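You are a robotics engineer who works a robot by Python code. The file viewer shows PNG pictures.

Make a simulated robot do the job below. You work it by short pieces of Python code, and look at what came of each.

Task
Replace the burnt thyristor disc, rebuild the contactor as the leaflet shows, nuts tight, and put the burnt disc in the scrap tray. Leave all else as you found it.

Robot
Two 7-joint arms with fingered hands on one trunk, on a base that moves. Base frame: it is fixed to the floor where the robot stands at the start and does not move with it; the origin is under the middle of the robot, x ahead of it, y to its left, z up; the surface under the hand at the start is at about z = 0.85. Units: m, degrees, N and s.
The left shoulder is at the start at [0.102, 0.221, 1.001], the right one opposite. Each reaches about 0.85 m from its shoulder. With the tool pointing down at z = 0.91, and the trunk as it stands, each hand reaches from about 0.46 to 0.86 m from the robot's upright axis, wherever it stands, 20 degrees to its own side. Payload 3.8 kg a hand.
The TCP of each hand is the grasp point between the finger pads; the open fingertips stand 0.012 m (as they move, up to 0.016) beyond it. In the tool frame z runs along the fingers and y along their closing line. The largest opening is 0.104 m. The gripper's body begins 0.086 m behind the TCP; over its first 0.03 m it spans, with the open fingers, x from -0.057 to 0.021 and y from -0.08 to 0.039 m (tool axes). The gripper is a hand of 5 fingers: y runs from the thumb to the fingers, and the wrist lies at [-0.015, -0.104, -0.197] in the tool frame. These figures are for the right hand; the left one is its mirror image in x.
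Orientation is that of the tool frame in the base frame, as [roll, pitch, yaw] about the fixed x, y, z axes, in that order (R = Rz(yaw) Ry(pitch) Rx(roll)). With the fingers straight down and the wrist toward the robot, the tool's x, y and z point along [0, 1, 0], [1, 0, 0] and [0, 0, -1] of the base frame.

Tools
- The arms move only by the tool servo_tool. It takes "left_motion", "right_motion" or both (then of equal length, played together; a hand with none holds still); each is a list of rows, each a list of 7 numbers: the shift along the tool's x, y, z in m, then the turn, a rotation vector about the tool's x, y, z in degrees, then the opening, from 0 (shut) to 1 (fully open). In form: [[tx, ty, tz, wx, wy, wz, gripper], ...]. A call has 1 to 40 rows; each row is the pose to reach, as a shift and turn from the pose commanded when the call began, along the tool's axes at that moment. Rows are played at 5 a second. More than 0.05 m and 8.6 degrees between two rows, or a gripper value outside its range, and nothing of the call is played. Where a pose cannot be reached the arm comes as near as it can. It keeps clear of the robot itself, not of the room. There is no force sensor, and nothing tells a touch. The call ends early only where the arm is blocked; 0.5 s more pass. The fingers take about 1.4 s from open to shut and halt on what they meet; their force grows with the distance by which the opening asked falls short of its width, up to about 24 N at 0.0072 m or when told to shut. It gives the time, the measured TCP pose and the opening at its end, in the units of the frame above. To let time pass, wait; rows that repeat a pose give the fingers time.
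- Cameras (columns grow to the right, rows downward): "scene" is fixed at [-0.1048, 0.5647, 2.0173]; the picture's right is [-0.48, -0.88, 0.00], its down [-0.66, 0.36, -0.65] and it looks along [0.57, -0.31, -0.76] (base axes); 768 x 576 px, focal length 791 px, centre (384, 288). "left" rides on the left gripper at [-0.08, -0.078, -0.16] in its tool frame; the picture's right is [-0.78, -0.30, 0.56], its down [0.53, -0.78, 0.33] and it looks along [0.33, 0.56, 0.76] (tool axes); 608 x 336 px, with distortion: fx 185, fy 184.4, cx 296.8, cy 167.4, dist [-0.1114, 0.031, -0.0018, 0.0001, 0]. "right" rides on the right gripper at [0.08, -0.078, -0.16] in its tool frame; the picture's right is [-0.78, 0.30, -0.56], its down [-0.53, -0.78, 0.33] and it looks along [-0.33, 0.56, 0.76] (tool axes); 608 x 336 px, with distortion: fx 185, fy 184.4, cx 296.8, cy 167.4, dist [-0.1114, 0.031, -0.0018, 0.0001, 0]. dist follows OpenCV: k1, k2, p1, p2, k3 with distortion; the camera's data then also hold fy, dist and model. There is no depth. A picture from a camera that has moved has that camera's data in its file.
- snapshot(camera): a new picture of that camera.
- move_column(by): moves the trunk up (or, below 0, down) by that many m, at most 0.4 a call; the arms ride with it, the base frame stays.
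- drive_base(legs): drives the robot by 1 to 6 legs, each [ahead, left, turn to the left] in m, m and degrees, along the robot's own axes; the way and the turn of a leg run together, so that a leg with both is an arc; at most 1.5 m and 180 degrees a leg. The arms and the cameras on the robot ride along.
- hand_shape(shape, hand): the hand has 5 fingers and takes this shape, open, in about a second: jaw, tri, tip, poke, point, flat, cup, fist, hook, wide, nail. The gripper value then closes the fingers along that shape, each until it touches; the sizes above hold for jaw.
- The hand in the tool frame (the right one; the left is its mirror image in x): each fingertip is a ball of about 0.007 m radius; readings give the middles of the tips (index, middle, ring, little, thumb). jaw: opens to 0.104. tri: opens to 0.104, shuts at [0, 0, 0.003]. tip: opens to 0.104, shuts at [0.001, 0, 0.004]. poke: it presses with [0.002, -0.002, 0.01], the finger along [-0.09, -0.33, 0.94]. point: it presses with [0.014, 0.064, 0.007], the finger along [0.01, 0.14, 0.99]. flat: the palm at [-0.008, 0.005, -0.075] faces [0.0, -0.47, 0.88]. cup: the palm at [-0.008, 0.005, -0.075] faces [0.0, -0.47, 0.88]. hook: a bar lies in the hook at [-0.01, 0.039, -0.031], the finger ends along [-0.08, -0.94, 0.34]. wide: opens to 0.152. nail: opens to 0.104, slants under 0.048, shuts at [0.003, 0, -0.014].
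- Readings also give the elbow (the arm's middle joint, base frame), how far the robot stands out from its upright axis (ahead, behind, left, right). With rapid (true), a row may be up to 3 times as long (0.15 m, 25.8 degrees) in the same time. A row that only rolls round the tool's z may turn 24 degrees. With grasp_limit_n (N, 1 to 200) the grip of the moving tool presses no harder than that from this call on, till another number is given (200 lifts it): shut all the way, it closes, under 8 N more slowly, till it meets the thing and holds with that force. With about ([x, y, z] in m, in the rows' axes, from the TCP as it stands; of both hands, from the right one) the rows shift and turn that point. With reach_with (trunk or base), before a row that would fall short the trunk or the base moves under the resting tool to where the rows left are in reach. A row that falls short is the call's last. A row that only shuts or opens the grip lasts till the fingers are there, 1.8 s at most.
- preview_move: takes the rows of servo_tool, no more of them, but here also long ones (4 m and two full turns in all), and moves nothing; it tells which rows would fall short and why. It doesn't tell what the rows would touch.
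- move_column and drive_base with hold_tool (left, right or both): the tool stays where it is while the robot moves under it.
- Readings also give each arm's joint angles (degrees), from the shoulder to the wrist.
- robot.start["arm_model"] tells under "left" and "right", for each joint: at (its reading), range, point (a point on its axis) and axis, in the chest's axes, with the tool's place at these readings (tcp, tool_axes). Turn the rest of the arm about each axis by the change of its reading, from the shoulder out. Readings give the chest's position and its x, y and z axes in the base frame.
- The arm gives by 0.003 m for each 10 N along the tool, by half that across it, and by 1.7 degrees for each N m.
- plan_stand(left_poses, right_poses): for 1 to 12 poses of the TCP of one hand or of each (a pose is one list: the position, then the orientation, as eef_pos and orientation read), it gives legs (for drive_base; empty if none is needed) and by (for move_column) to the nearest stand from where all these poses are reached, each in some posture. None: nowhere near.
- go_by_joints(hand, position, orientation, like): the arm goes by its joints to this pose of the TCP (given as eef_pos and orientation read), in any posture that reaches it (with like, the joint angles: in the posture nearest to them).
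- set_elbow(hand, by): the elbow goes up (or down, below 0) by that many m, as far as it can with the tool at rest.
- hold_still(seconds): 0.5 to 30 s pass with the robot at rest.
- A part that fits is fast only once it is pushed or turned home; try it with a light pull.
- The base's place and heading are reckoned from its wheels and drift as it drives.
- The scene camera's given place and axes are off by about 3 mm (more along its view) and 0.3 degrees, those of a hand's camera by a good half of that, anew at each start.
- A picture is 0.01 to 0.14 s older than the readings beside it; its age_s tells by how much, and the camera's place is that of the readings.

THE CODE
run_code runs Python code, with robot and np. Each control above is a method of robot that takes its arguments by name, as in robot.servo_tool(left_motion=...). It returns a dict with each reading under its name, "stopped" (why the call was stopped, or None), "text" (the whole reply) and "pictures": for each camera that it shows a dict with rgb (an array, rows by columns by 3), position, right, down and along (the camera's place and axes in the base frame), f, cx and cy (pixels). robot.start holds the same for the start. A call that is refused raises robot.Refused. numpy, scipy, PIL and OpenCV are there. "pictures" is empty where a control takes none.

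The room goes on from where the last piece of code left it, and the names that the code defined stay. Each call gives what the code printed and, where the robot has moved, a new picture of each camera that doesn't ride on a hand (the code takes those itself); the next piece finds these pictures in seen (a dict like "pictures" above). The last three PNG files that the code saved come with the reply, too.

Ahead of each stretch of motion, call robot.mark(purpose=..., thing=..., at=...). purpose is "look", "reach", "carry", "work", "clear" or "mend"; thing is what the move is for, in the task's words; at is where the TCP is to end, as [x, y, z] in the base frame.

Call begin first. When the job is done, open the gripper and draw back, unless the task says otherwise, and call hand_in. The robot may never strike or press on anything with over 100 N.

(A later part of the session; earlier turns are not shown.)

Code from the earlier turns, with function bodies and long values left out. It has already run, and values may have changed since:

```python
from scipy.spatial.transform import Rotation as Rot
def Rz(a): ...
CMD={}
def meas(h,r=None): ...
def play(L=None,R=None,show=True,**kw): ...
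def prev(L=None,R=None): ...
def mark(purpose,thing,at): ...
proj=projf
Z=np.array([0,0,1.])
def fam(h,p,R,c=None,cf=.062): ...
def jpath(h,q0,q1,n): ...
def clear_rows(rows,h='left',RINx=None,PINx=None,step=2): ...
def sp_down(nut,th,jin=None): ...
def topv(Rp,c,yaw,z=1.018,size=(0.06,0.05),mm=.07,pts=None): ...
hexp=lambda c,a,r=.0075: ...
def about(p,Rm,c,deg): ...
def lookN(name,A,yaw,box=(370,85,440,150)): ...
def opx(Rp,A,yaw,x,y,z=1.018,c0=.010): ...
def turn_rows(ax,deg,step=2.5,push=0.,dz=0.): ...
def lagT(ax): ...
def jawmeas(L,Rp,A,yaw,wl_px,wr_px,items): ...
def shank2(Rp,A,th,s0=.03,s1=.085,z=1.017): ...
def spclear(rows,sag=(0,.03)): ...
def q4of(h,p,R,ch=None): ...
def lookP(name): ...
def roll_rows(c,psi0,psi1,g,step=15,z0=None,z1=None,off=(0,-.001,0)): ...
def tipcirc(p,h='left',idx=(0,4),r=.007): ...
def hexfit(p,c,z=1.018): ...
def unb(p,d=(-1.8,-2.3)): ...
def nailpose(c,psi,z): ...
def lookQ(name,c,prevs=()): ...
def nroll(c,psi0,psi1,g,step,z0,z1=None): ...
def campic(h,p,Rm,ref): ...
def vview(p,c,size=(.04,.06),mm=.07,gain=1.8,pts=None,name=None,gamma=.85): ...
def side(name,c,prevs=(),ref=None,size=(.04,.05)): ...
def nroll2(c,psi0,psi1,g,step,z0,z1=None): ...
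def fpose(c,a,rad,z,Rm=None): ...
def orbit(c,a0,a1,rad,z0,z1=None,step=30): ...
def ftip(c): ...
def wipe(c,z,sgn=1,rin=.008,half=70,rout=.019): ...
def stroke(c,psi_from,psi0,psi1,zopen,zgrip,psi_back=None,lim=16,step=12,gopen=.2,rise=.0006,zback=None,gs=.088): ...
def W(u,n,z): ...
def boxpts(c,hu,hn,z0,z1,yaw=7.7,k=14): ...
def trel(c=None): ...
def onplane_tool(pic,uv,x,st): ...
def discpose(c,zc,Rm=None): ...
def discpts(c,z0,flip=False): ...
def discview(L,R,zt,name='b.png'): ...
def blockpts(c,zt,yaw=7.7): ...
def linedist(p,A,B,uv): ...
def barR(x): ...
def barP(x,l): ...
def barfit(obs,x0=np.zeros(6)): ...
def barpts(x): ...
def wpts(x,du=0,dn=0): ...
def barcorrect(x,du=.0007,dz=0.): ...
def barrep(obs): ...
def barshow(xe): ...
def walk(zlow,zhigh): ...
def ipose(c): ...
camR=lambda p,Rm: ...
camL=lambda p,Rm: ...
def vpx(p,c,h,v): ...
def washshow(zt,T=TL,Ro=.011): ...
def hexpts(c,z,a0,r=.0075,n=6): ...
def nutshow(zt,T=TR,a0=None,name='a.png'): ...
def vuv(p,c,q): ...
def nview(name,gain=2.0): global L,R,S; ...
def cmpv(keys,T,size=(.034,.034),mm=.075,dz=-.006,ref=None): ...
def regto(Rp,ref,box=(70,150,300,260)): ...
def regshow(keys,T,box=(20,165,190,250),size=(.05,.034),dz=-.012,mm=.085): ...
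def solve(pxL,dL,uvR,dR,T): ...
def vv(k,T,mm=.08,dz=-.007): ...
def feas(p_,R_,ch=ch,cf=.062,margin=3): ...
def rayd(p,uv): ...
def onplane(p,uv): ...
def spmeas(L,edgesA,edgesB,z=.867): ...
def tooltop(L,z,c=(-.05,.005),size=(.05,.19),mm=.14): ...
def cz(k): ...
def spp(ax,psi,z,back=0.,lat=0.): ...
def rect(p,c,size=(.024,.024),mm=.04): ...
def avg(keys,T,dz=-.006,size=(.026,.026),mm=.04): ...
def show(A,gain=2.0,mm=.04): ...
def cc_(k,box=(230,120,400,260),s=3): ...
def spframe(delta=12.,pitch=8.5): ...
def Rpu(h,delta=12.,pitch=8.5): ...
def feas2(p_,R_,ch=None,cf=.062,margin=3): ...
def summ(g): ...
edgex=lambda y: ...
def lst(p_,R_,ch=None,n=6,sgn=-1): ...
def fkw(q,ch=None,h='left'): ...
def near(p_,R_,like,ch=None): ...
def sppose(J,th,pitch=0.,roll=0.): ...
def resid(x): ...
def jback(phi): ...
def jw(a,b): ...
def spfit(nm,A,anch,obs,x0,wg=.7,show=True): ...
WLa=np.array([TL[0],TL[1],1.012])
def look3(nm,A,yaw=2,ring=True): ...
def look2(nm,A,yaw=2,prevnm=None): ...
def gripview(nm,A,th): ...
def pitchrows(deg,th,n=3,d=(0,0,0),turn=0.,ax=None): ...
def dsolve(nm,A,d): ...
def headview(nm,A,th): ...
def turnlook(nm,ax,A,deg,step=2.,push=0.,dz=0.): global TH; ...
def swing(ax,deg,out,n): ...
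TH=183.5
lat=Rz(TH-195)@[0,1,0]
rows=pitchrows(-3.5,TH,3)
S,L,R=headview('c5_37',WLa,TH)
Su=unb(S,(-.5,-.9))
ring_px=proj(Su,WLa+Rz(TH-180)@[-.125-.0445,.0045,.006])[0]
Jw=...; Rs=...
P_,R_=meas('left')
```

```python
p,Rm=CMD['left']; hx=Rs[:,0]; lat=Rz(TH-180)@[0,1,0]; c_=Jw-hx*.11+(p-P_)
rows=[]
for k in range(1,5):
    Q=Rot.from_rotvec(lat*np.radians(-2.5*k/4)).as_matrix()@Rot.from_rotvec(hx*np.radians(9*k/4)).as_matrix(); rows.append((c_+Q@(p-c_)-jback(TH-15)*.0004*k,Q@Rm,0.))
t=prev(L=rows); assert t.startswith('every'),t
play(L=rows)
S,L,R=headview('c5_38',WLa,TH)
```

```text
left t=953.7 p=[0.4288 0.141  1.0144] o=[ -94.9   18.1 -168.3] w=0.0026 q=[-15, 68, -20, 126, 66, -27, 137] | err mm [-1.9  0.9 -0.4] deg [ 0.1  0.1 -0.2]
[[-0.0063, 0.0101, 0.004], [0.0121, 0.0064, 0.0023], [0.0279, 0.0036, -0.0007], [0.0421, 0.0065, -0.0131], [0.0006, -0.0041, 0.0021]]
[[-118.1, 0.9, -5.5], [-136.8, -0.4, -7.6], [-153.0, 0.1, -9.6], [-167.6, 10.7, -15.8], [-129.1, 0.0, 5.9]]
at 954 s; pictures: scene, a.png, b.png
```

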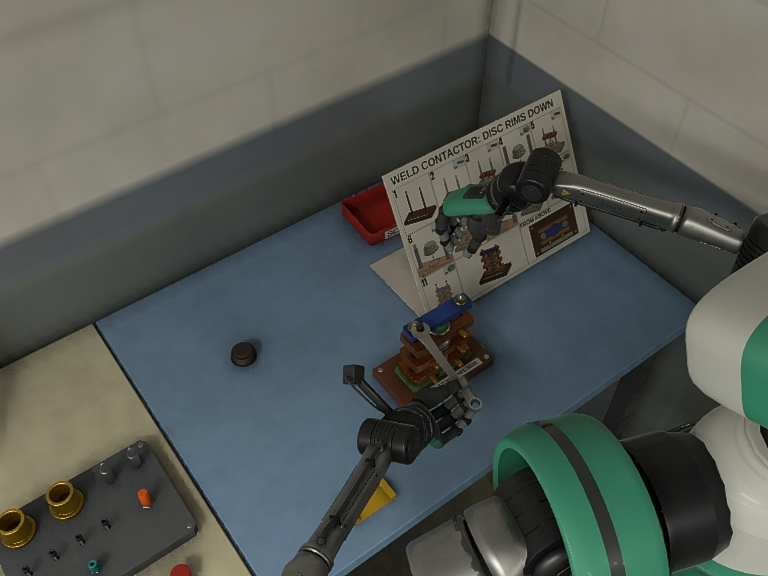

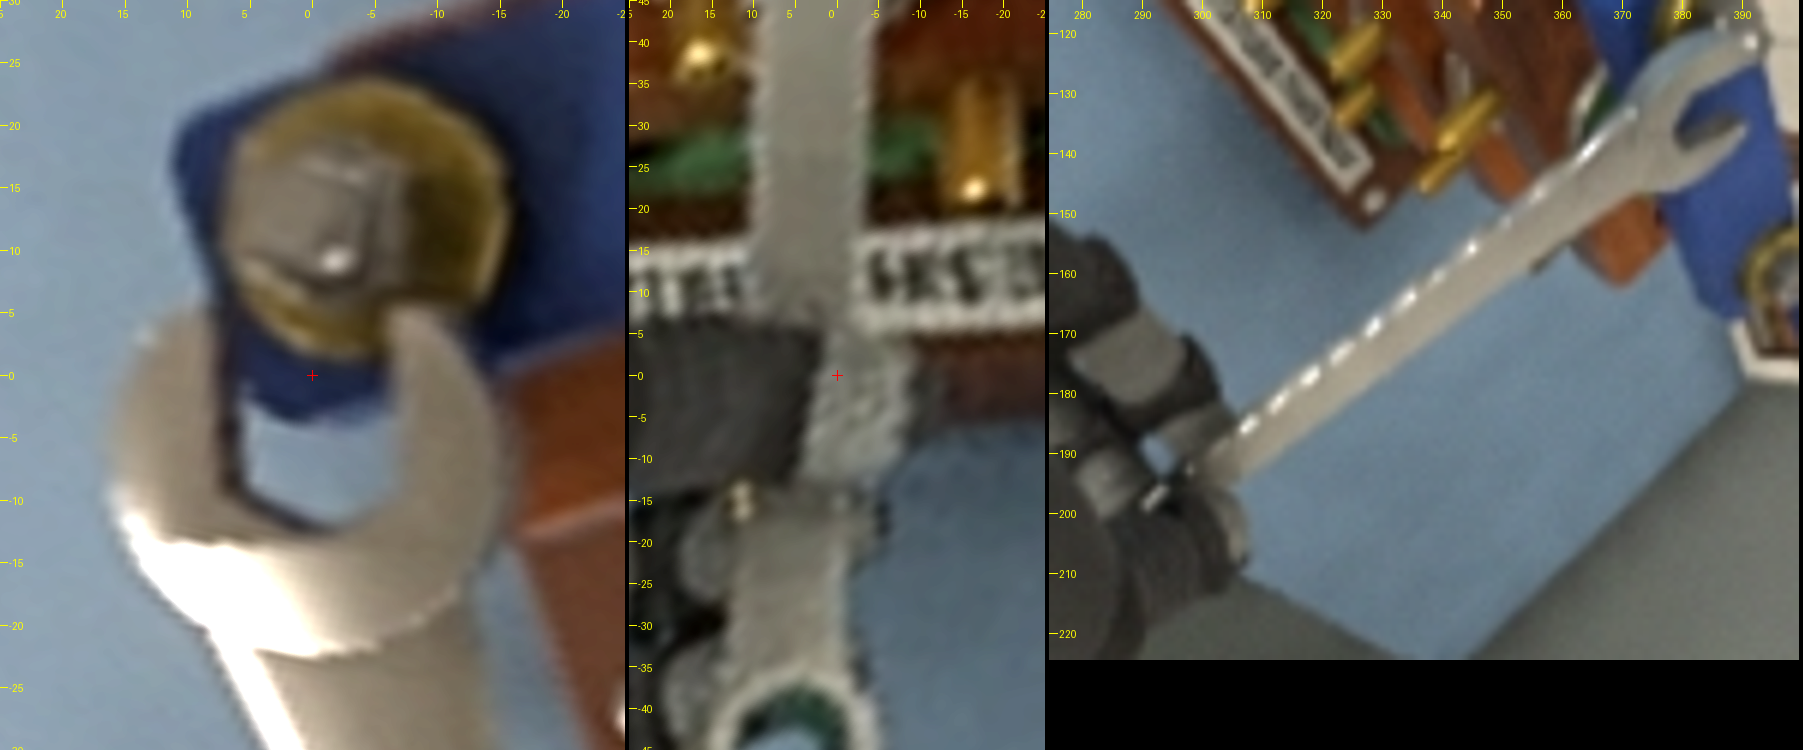

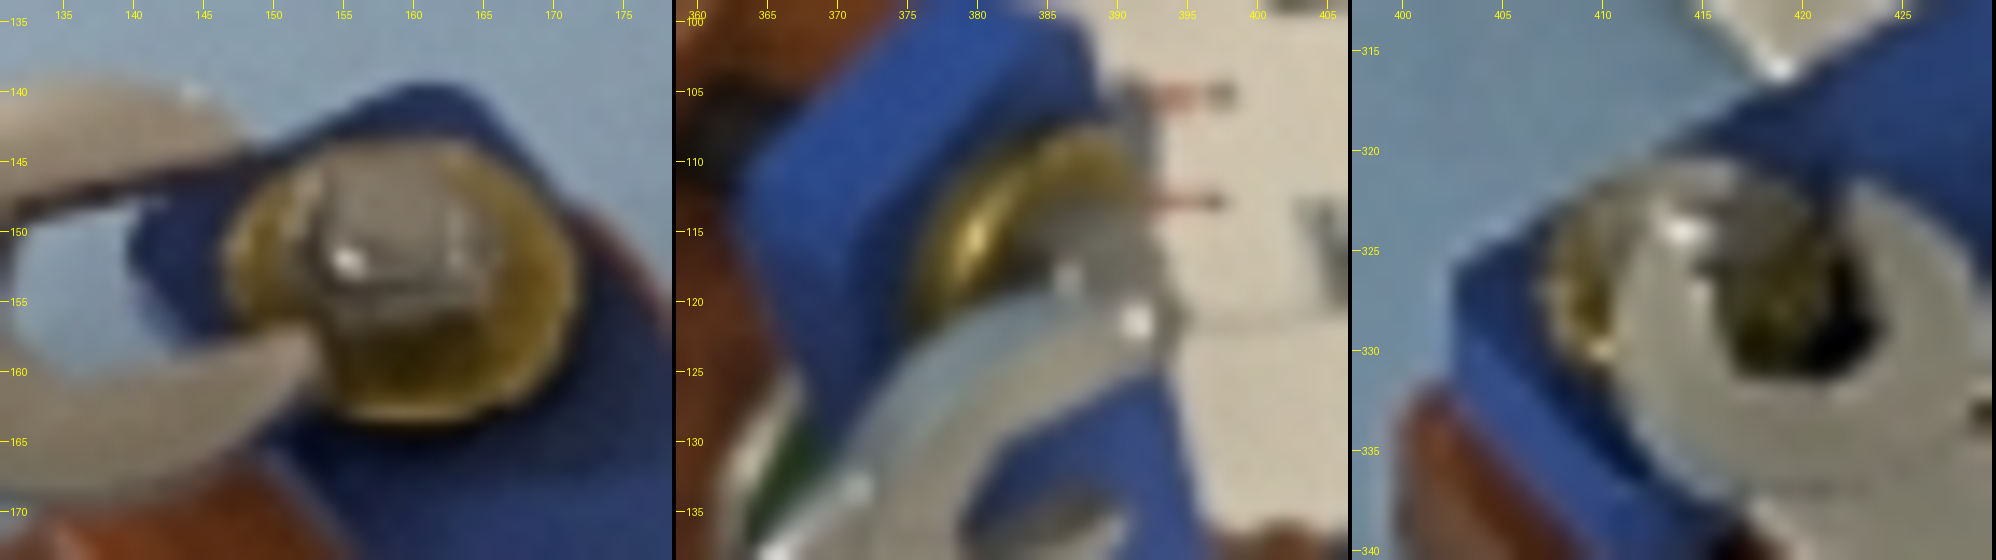

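```python
Su=unb(S,(-.5,-.9)); ring_px=proj(Su,WLa+Rz(TH-180)@[-.125-.044,.0052,.006])[0]
Jw,Rs=spfit('c5_38',WLa,{'r':(159.2,153),'l':(386.2,117),'s':(414,326.1)},
 {'r':{'lt':(148.5,143.8),'rt':(152.8,156.7)},'l':{'lt':(393,123.5),'rt':(390.8,136),'seat':(378.7,137)},'s':{'lt':(413.8,323.5),'rt':(422,321.5),'seat':(421.5,331.3),'ring':tuple(ring_px)}},[-18,0,3,3,0,0])
P_,R_=meas('left'); print(R_.T@(Jw-P_),R_.T@Rs); print((Jw-WLa)@Rz(TH-195)*1e3)
```

```text
J-A [-17.2   0.1  12.2] head,pitch,roll [ 2.7  6.5 -2.2] res [-0.4  1.1 -0.8  1.1  0.5  0.3  1.5 -1.2  1.1 -0.8  0.   0.7  0.2  0.7 -0.3  0.6  0.1  0.1  0.  -0.1]
[[-102.3, -1.4, -6.3], [-121.1, -3.0, -6.3], [-137.4, -2.8, -6.4], [-152.8, 7.8, -10.5], [-111.9, -3.0, 6.3]]
[-0.1068  0.0231  0.0193] [[-0.9679 -0.1408 -0.2083]
 [ 0.1836  0.1701 -0.9682]
 [ 0.1718 -0.9753 -0.1388]]
[-16.8559  -3.2934  12.1745]
at 954 s; pictures: none, as the robot has not moved
```

```python
jd=-jback(TH-15); lat=np.cross(Z,jd)
rows=pitchrows(5.0,TH,4,jd*.0024+lat*.0026+[0,0,-.0003])
t=prev(L=rows); assert t.startswith('every'),t
play(L=rows)
S,L,R=headview('c5_39',WLa,TH)
```

```text
left t=955.0 p=[0.4314 0.1413 1.015 ] o=[ -95.4   13.2 -168.5] w=0.0020 q=[-11, 69, -22, 124, 74, -30, 135] | err mm [-2.2 -0.9  0.5] deg [-0.1 -0.  -0.2]
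[[-0.0026, 0.0087, 0.0037], [0.0114, 0.007, 0.002], [0.027, 0.0045, -0.0011], [0.0421, 0.0065, -0.0131], [0.0007, -0.005, 0.0013]]
[[-120.1, 0.6, -5.2], [-134.2, 0.2, -6.6], [-150.3, 0.8, -7.4], [-166.4, 10.8, -11.7], [-126.6, 0.8, 7.6]]
at 955 s; pictures: scene, a.png, b.png
```

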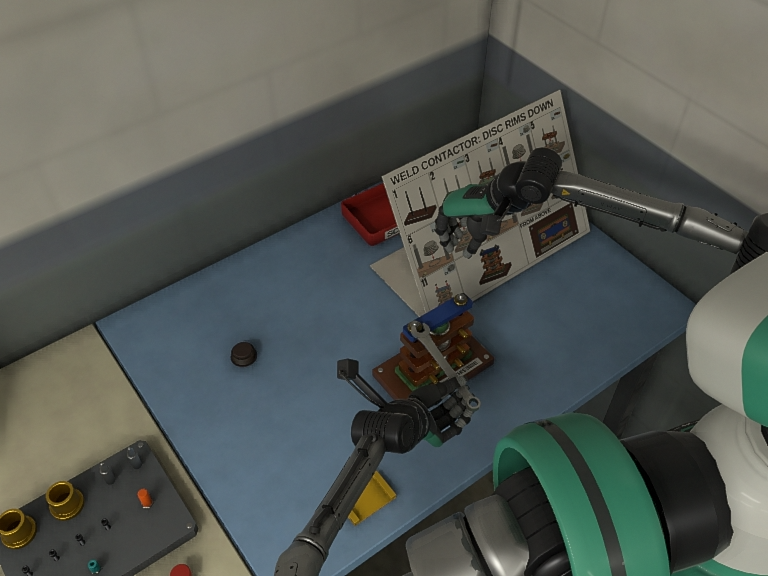

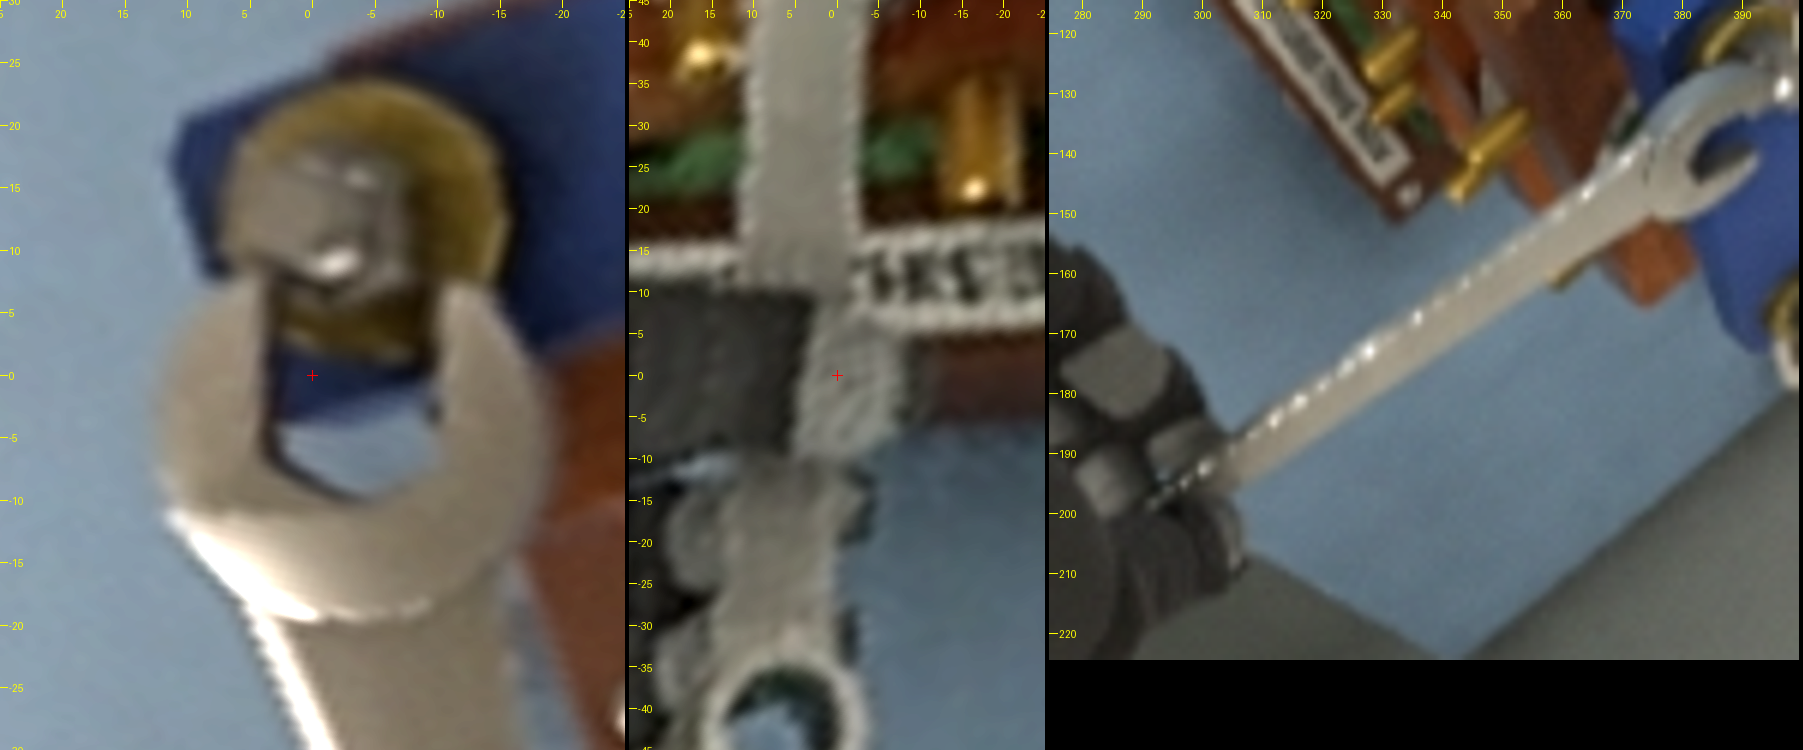

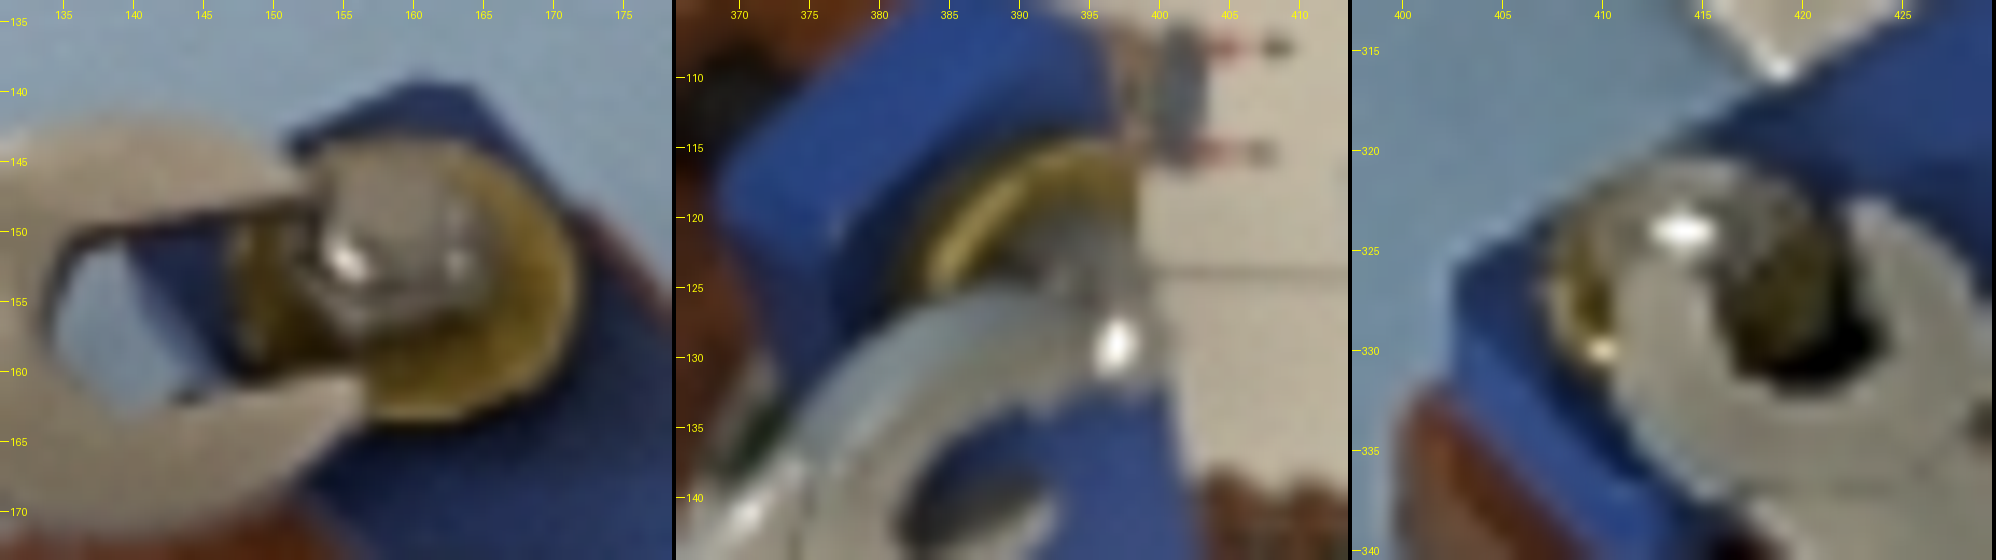

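```python
p,Rm=CMD['left']; jd=-jback(TH-15); lat=np.cross(Z,jd)
rows=[(p+(lat*.002-jd*.0012)*k/4,Rz(1.4*k/4)@Rm,0.) for k in range(1,5)]
play(L=rows)
S,L,R=headview('c5_40',WLa,TH)
```

```text
left t=956.1 p=[0.4324 0.1449 1.014 ] o=[ -95.5   13.4 -167. ] w=0.0023 q=[-12, 70, -21, 125, 71, -29, 138] | err mm [-0.4  0.5 -0.5] deg [ 0.1 -0.2 -0.1]
[[-0.0026, 0.0087, 0.0037], [0.0114, 0.007, 0.002], [0.0269, 0.0044, -0.0011], [0.0421, 0.0065, -0.0131], [0.0007, -0.005, 0.0013]]
[[-118.8, 4.3, -6.2], [-132.9, 3.5, -7.6], [-148.9, 3.7, -8.4], [-165.3, 13.3, -12.8], [-125.3, 4.3, 6.6]]
at 956 s; pictures: scene, a.png, b.png
```

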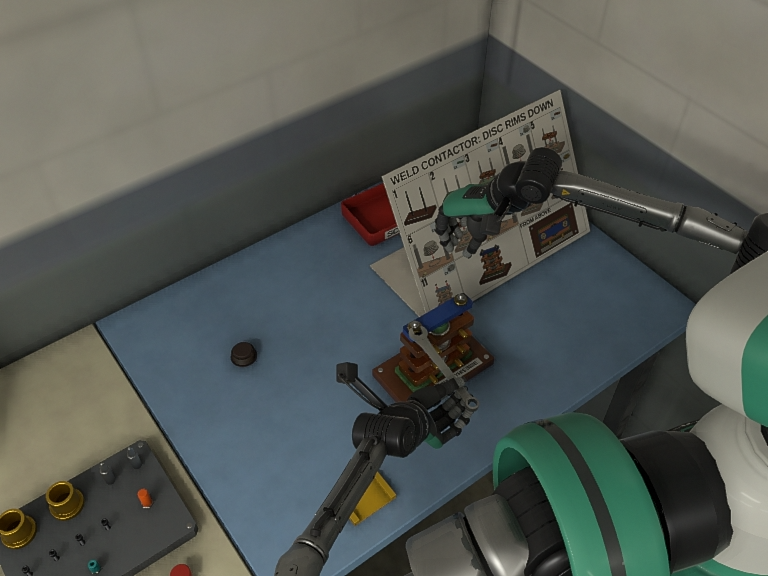

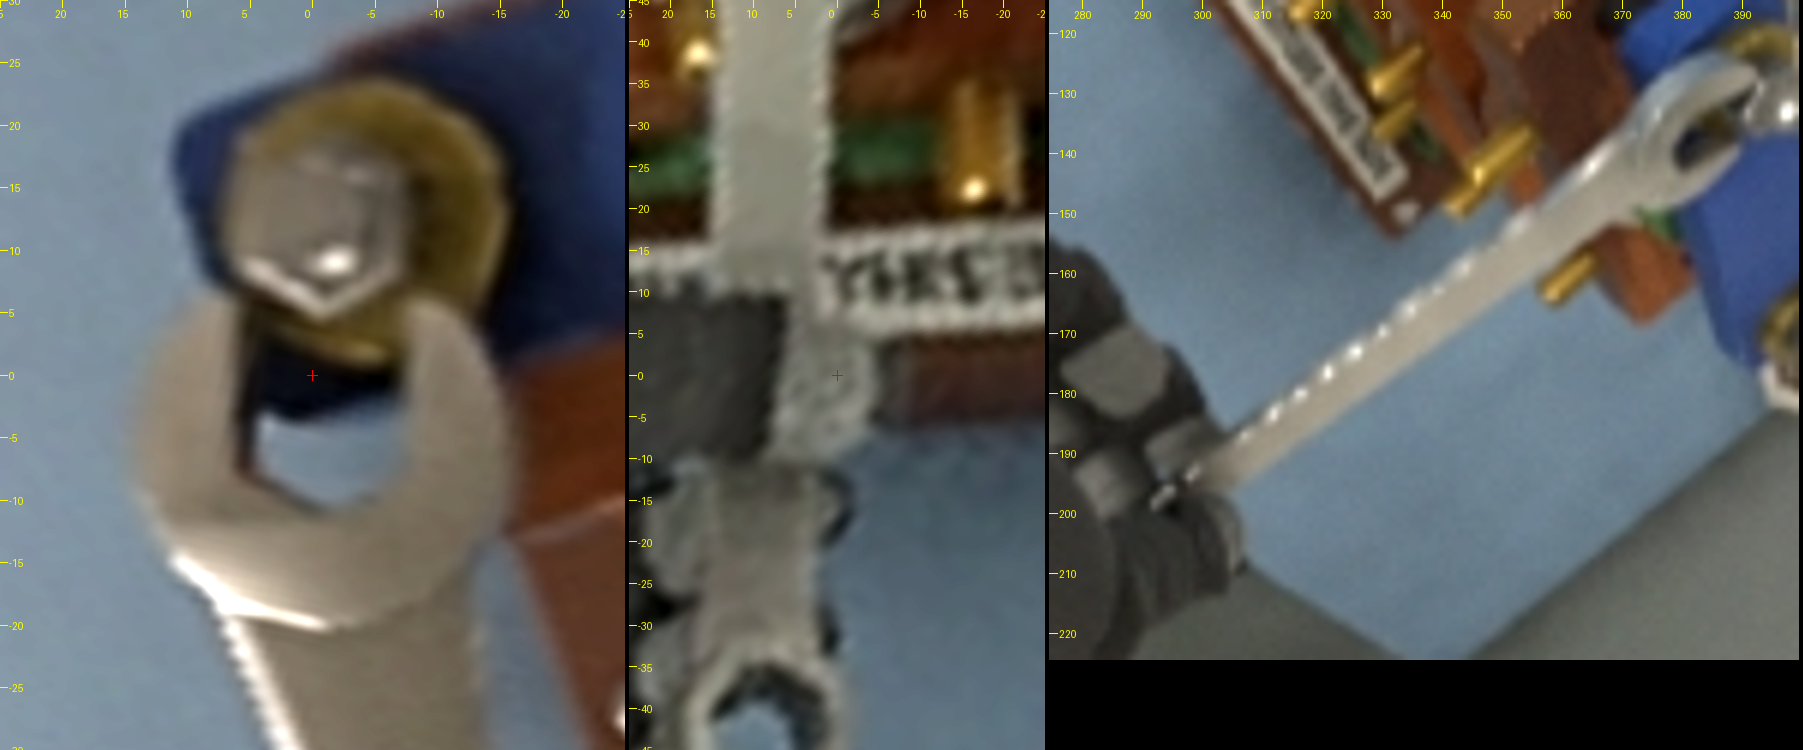

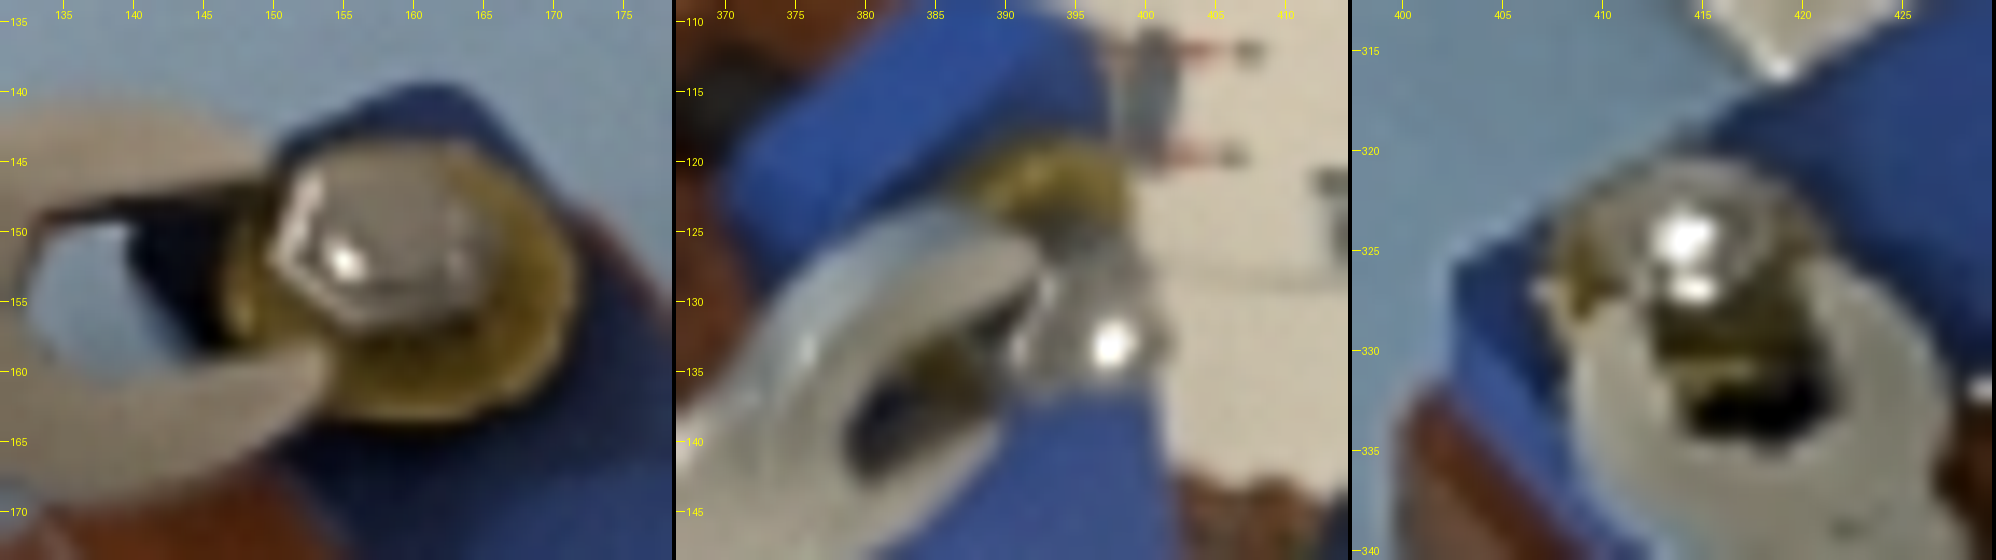

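```python
p,Rm=CMD['left']; jd=-jback(TH-15); lat=np.cross(Z,jd)
rows=[(p+(jd*.0156-lat*.0006)*s_,Rm,0.) for s_ in (.12,.25,.4,.6,.8,1.)]
play(L=rows)
S,L,R=gripview('c5_41',WLa,TH)
```

```text
left t=957.8 p=[0.4459 0.1416 1.0157] o=[ -95.5   13.2 -167. ] w=0.0024 q=[-8, 67, -22, 123, 72, -32, 136] | err mm [-2.1  0.9  1.2] deg [ 0.  -0.  -0.1]
[[-0.0076, 0.0085, 0.004], [0.0114, 0.007, 0.002], [0.0264, 0.0053, 0.0002], [0.0421, 0.0065, -0.0131], [0.0035, -0.0058, 0.0022]]
[[-100.8, 0.7, -3.2], [-119.7, -0.6, -5.9], [-134.8, -1.5, -7.5], [-152.1, 9.2, -11.0], [-114.7, -1.2, 8.3]]
at 958 s; pictures: scene, a.png
```

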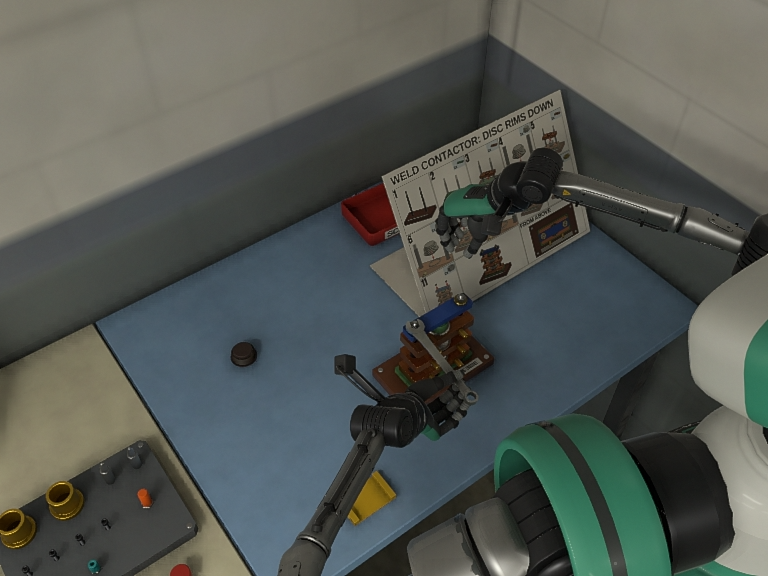

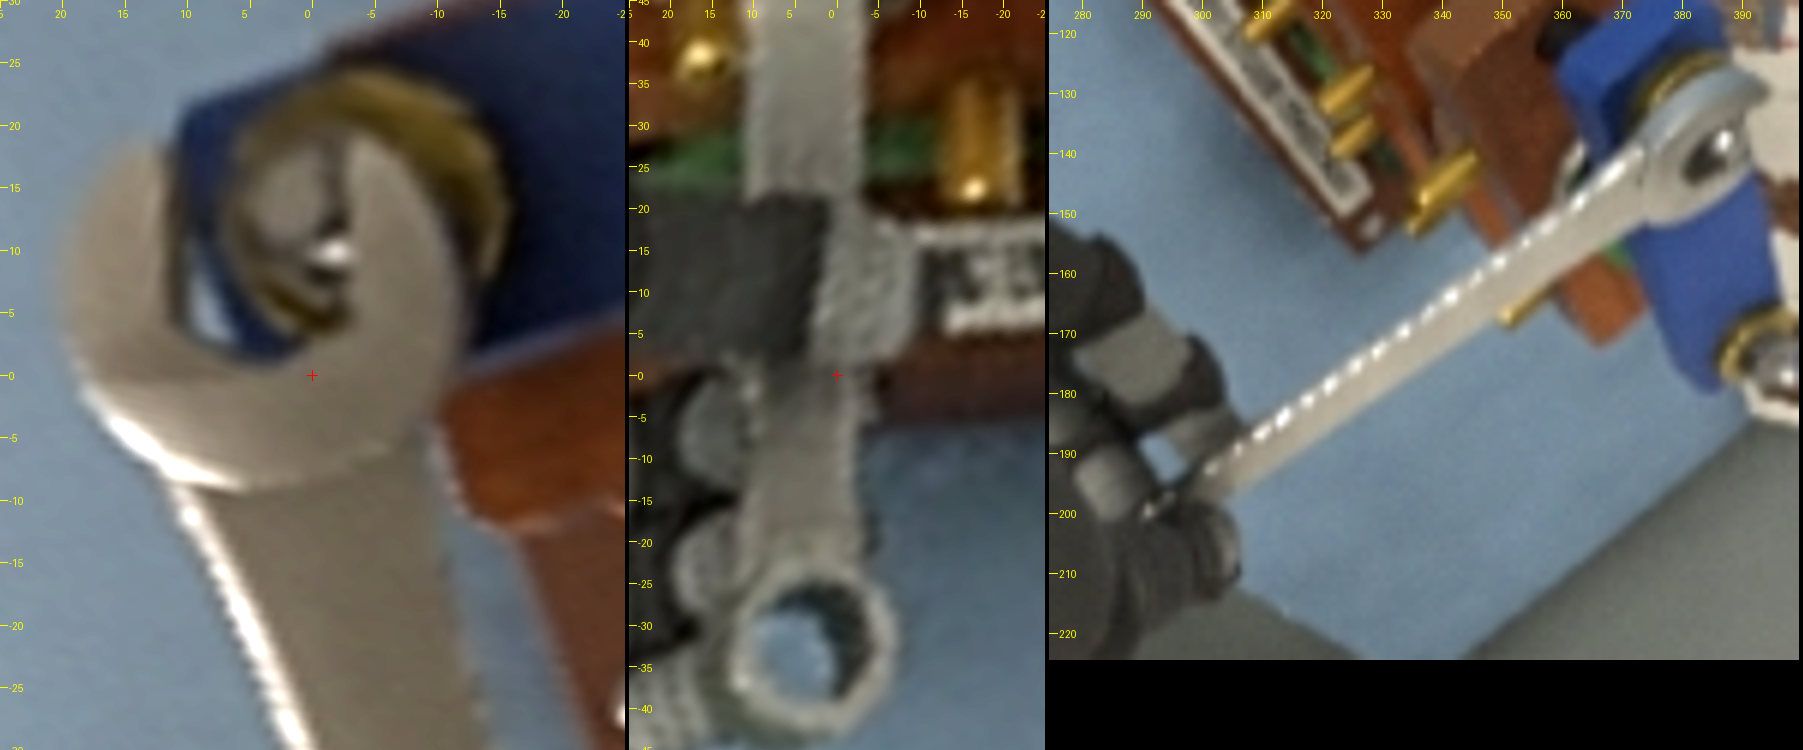

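```python
p,Rm=CMD['left']; jd=-jback(TH-15); lat=np.cross(Z,jd)
rows=[(p+(-jd*.0115-lat*.0008)*s_,Rm,0.) for s_ in (.2,.5,.8,1.)]
mark('mend','left nut',rows[-1][0])
play(L=rows)
S,L,R=headview('c5_42',WLa,TH)
```

```text
left t=958.9 p=[0.4377 0.1423 1.0151] o=[ -95.4   13.3 -167. ] w=0.0023 q=[-11, 68, -22, 124, 71, -30, 138] | err mm [1.2 0.1 0.6] deg [-0.1 -0.1 -0.1]
[[-0.0076, 0.0085, 0.004], [0.0114, 0.007, 0.002], [0.0264, 0.0053, 0.0002], [0.0421, 0.0065, -0.0131], [0.0017, -0.0061, 0.0017]]
[[-108.9, 1.9, -3.8], [-127.8, 0.6, -6.5], [-142.9, -0.3, -8.1], [-160.2, 10.4, -11.7], [-121.3, 0.7, 8.5]]
at 959 s; pictures: scene, a.png, b.png
```

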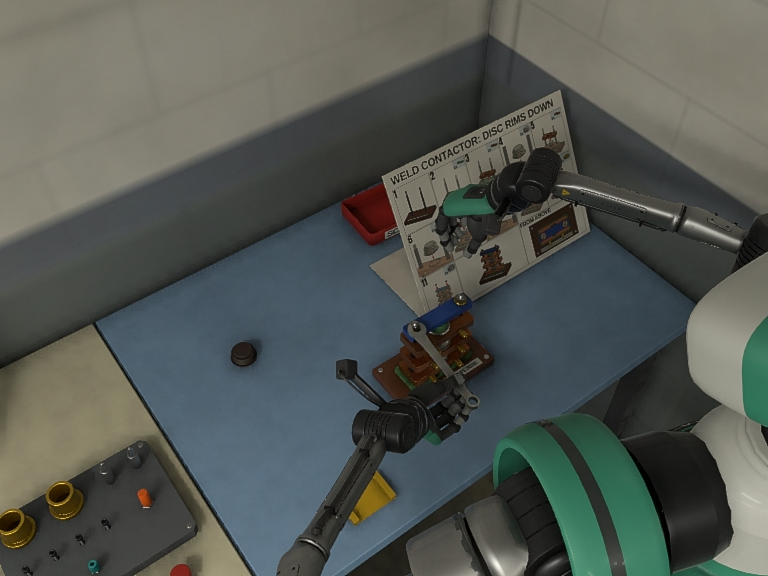

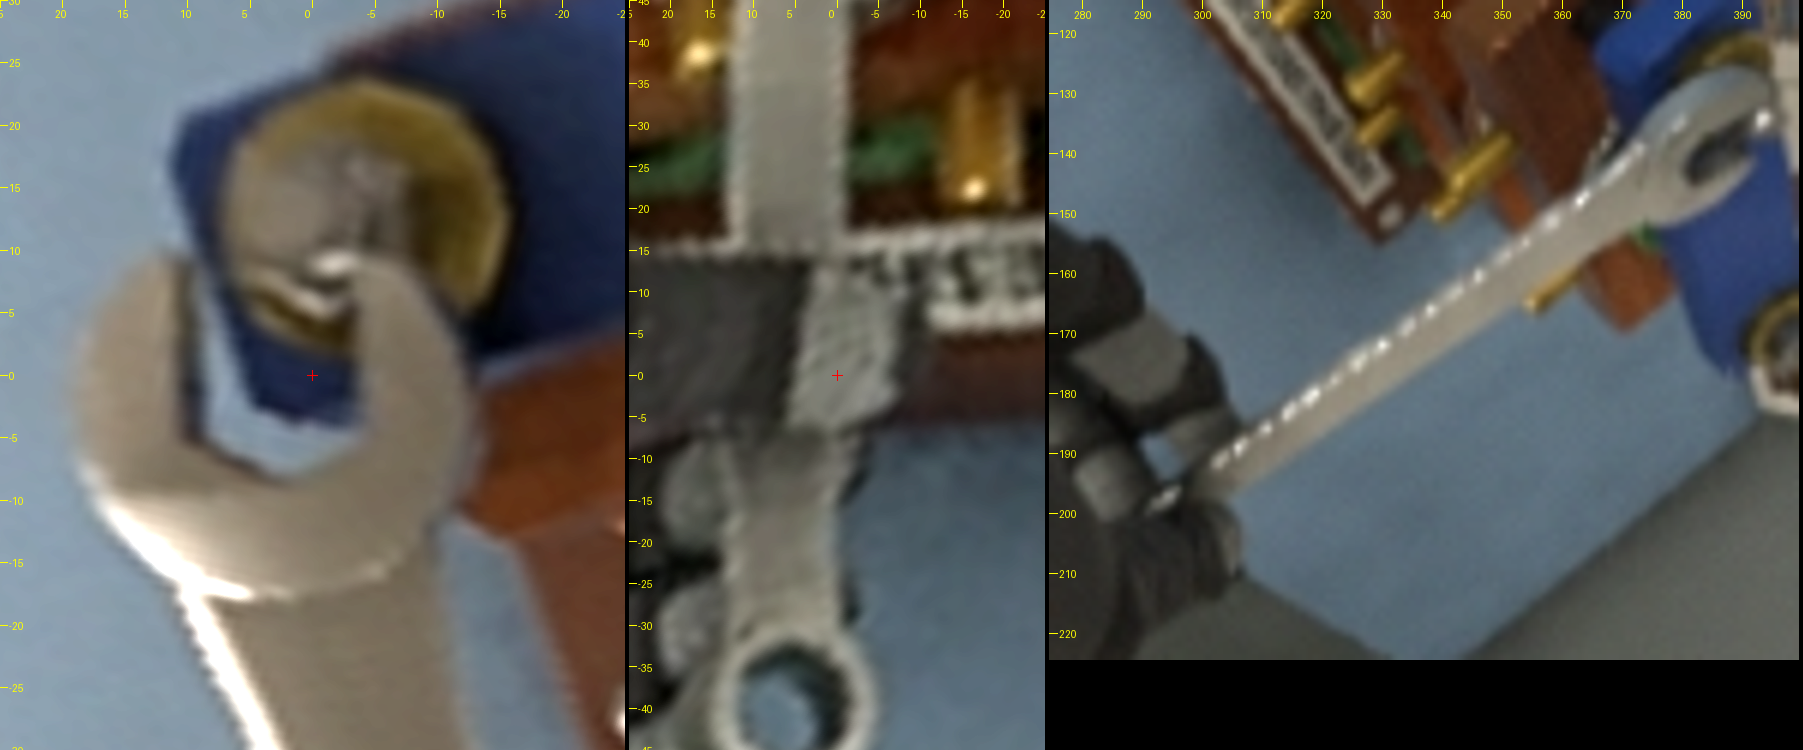

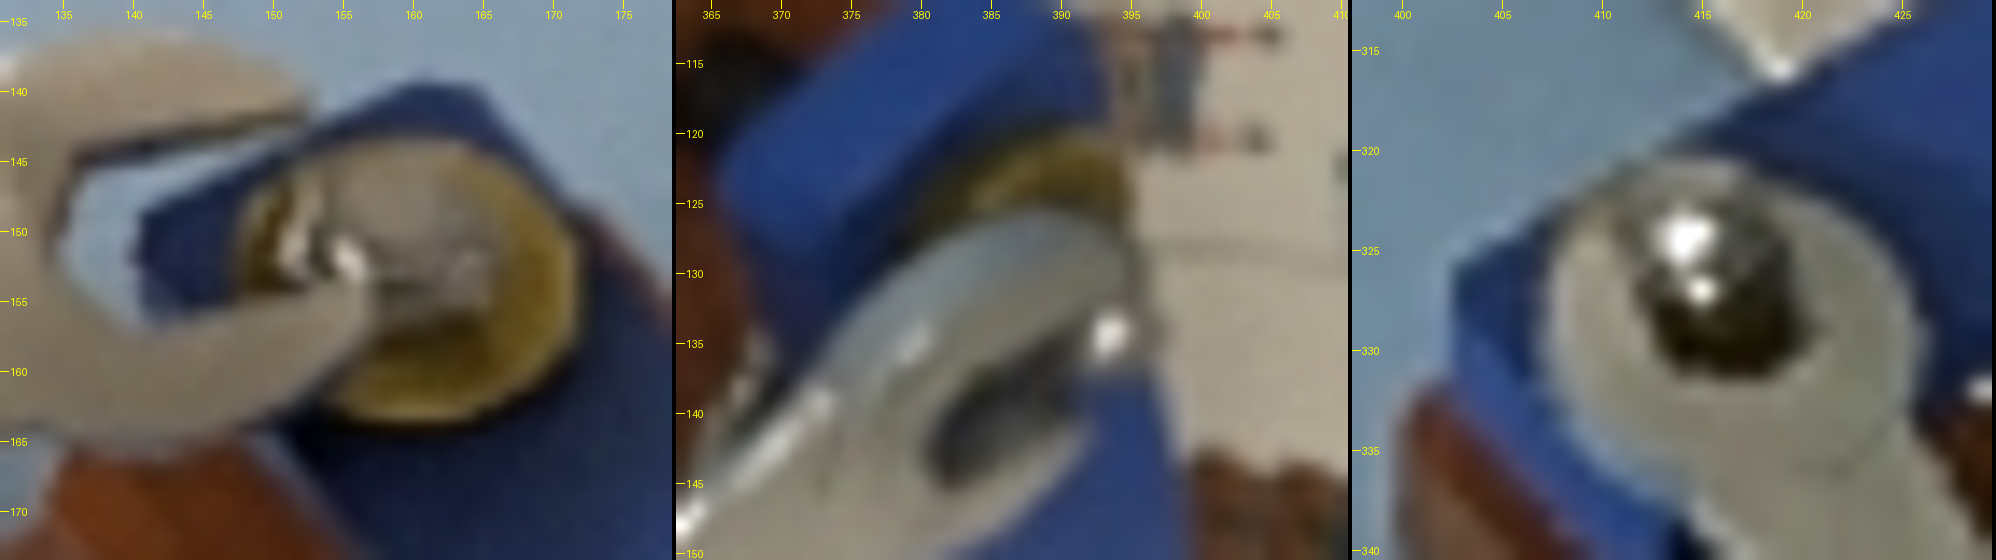

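```python
Su=unb(S,(-.5,-.9)); ring_px=proj(Su,WLa+Rz(TH-180)@[-.125-.040,.0055,.006])[0]
Jw,Rs=spfit('c5_42',WLa,{'r':(159.2,153),'l':(388.5,130),'s':(414,326.1)},
 {'r':{'lt':(152.5,140.7),'rt':(157,153.3),'seat':(134.3,151.8)},'l':{'lt':(395.5,130.5),'rt':(392,140.5),'seat':(380.5,141.5)},'s':{'lt':(410.3,322.5),'rt':(418.3,321.3),'seat':(418,331.3),'ring':tuple(ring_px)}},[-18,0,3,3,0,0])
P_,R_=meas('left'); print(R_.T@(Jw-P_),R_.T@Rs); print((Jw-WLa)@Rz(TH-195)*1e3)
```

```text
J-A [-11.8   4.3   8.2] head,pitch,roll [3.5 3.8 3.7] res [-0.3  0.7 -0.6  0.9  0.5 -0.2  0.4 -0.   1.2  0.1  0.7  1.  -0.4  1.9 -0.2  1.4 -0.7  0.5 -0.7 -1.3  0.9  0.1]
[[-97.9, -3.5, -5.2], [-117.0, -4.9, -6.6], [-132.1, -5.8, -7.1], [-149.6, 4.7, -10.2], [-109.5, -3.8, 7.9]]
[-0.1043  0.0178  0.0179] [[-0.9731 -0.1713 -0.1544]
 [ 0.1448  0.067  -0.9872]
 [ 0.1794 -0.9829 -0.0403]]
[-12.4576   1.8396   8.2163]
at 959 s; pictures: none, as the robot has not moved
```

```python
p,Rm=CMD['left']; jd=-jback(TH-15); lat=np.cross(Z,jd); hx=Rs[:,0]; la=Rz(TH-180)@[0,1,0]; c_=Jw-hx*.11+(p-P_)
rows=[]
for k,(a,b) in enumerate(((.5,.1),(1,.35),(1,.7),(1,1.))):
    Q=Rot.from_rotvec(la*np.radians(3.2*b)).as_matrix()@Rot.from_rotvec(hx*np.radians(-3*a)).as_matrix(); rows.append((c_+Q@(p-c_)+(-jd*.0014-lat*.0018)*a+[0,0,-.0005*b],Q@Rm,0.))
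t=prev(L=rows); assert t.startswith('every'),t
play(L=rows)
S,L,R=headview('c5_43',WLa,TH)
```

```text
left t=959.9 p=[0.4338 0.1403 1.0136] o=[ -93.2    9.9 -166.3] w=0.0021 q=[-11, 68, -22, 123, 79, -30, 134] | err mm [-1.1 -0.5 -0.3] deg [ 0.3 -0.3  0.2]
[[-0.0079, 0.009, 0.0041], [0.0114, 0.007, 0.002], [0.0264, 0.0053, 0.0002], [0.0414, 0.0056, -0.0128], [0.0005, -0.0061, 0.0025]]
[[-112.9, -0.2, -6.1], [-132.3, -1.7, -7.4], [-147.4, -2.7, -8.2], [-164.4, 7.5, -10.3], [-123.7, -1.4, 7.4]]
at 960 s; pictures: scene, a.png, b.png
```

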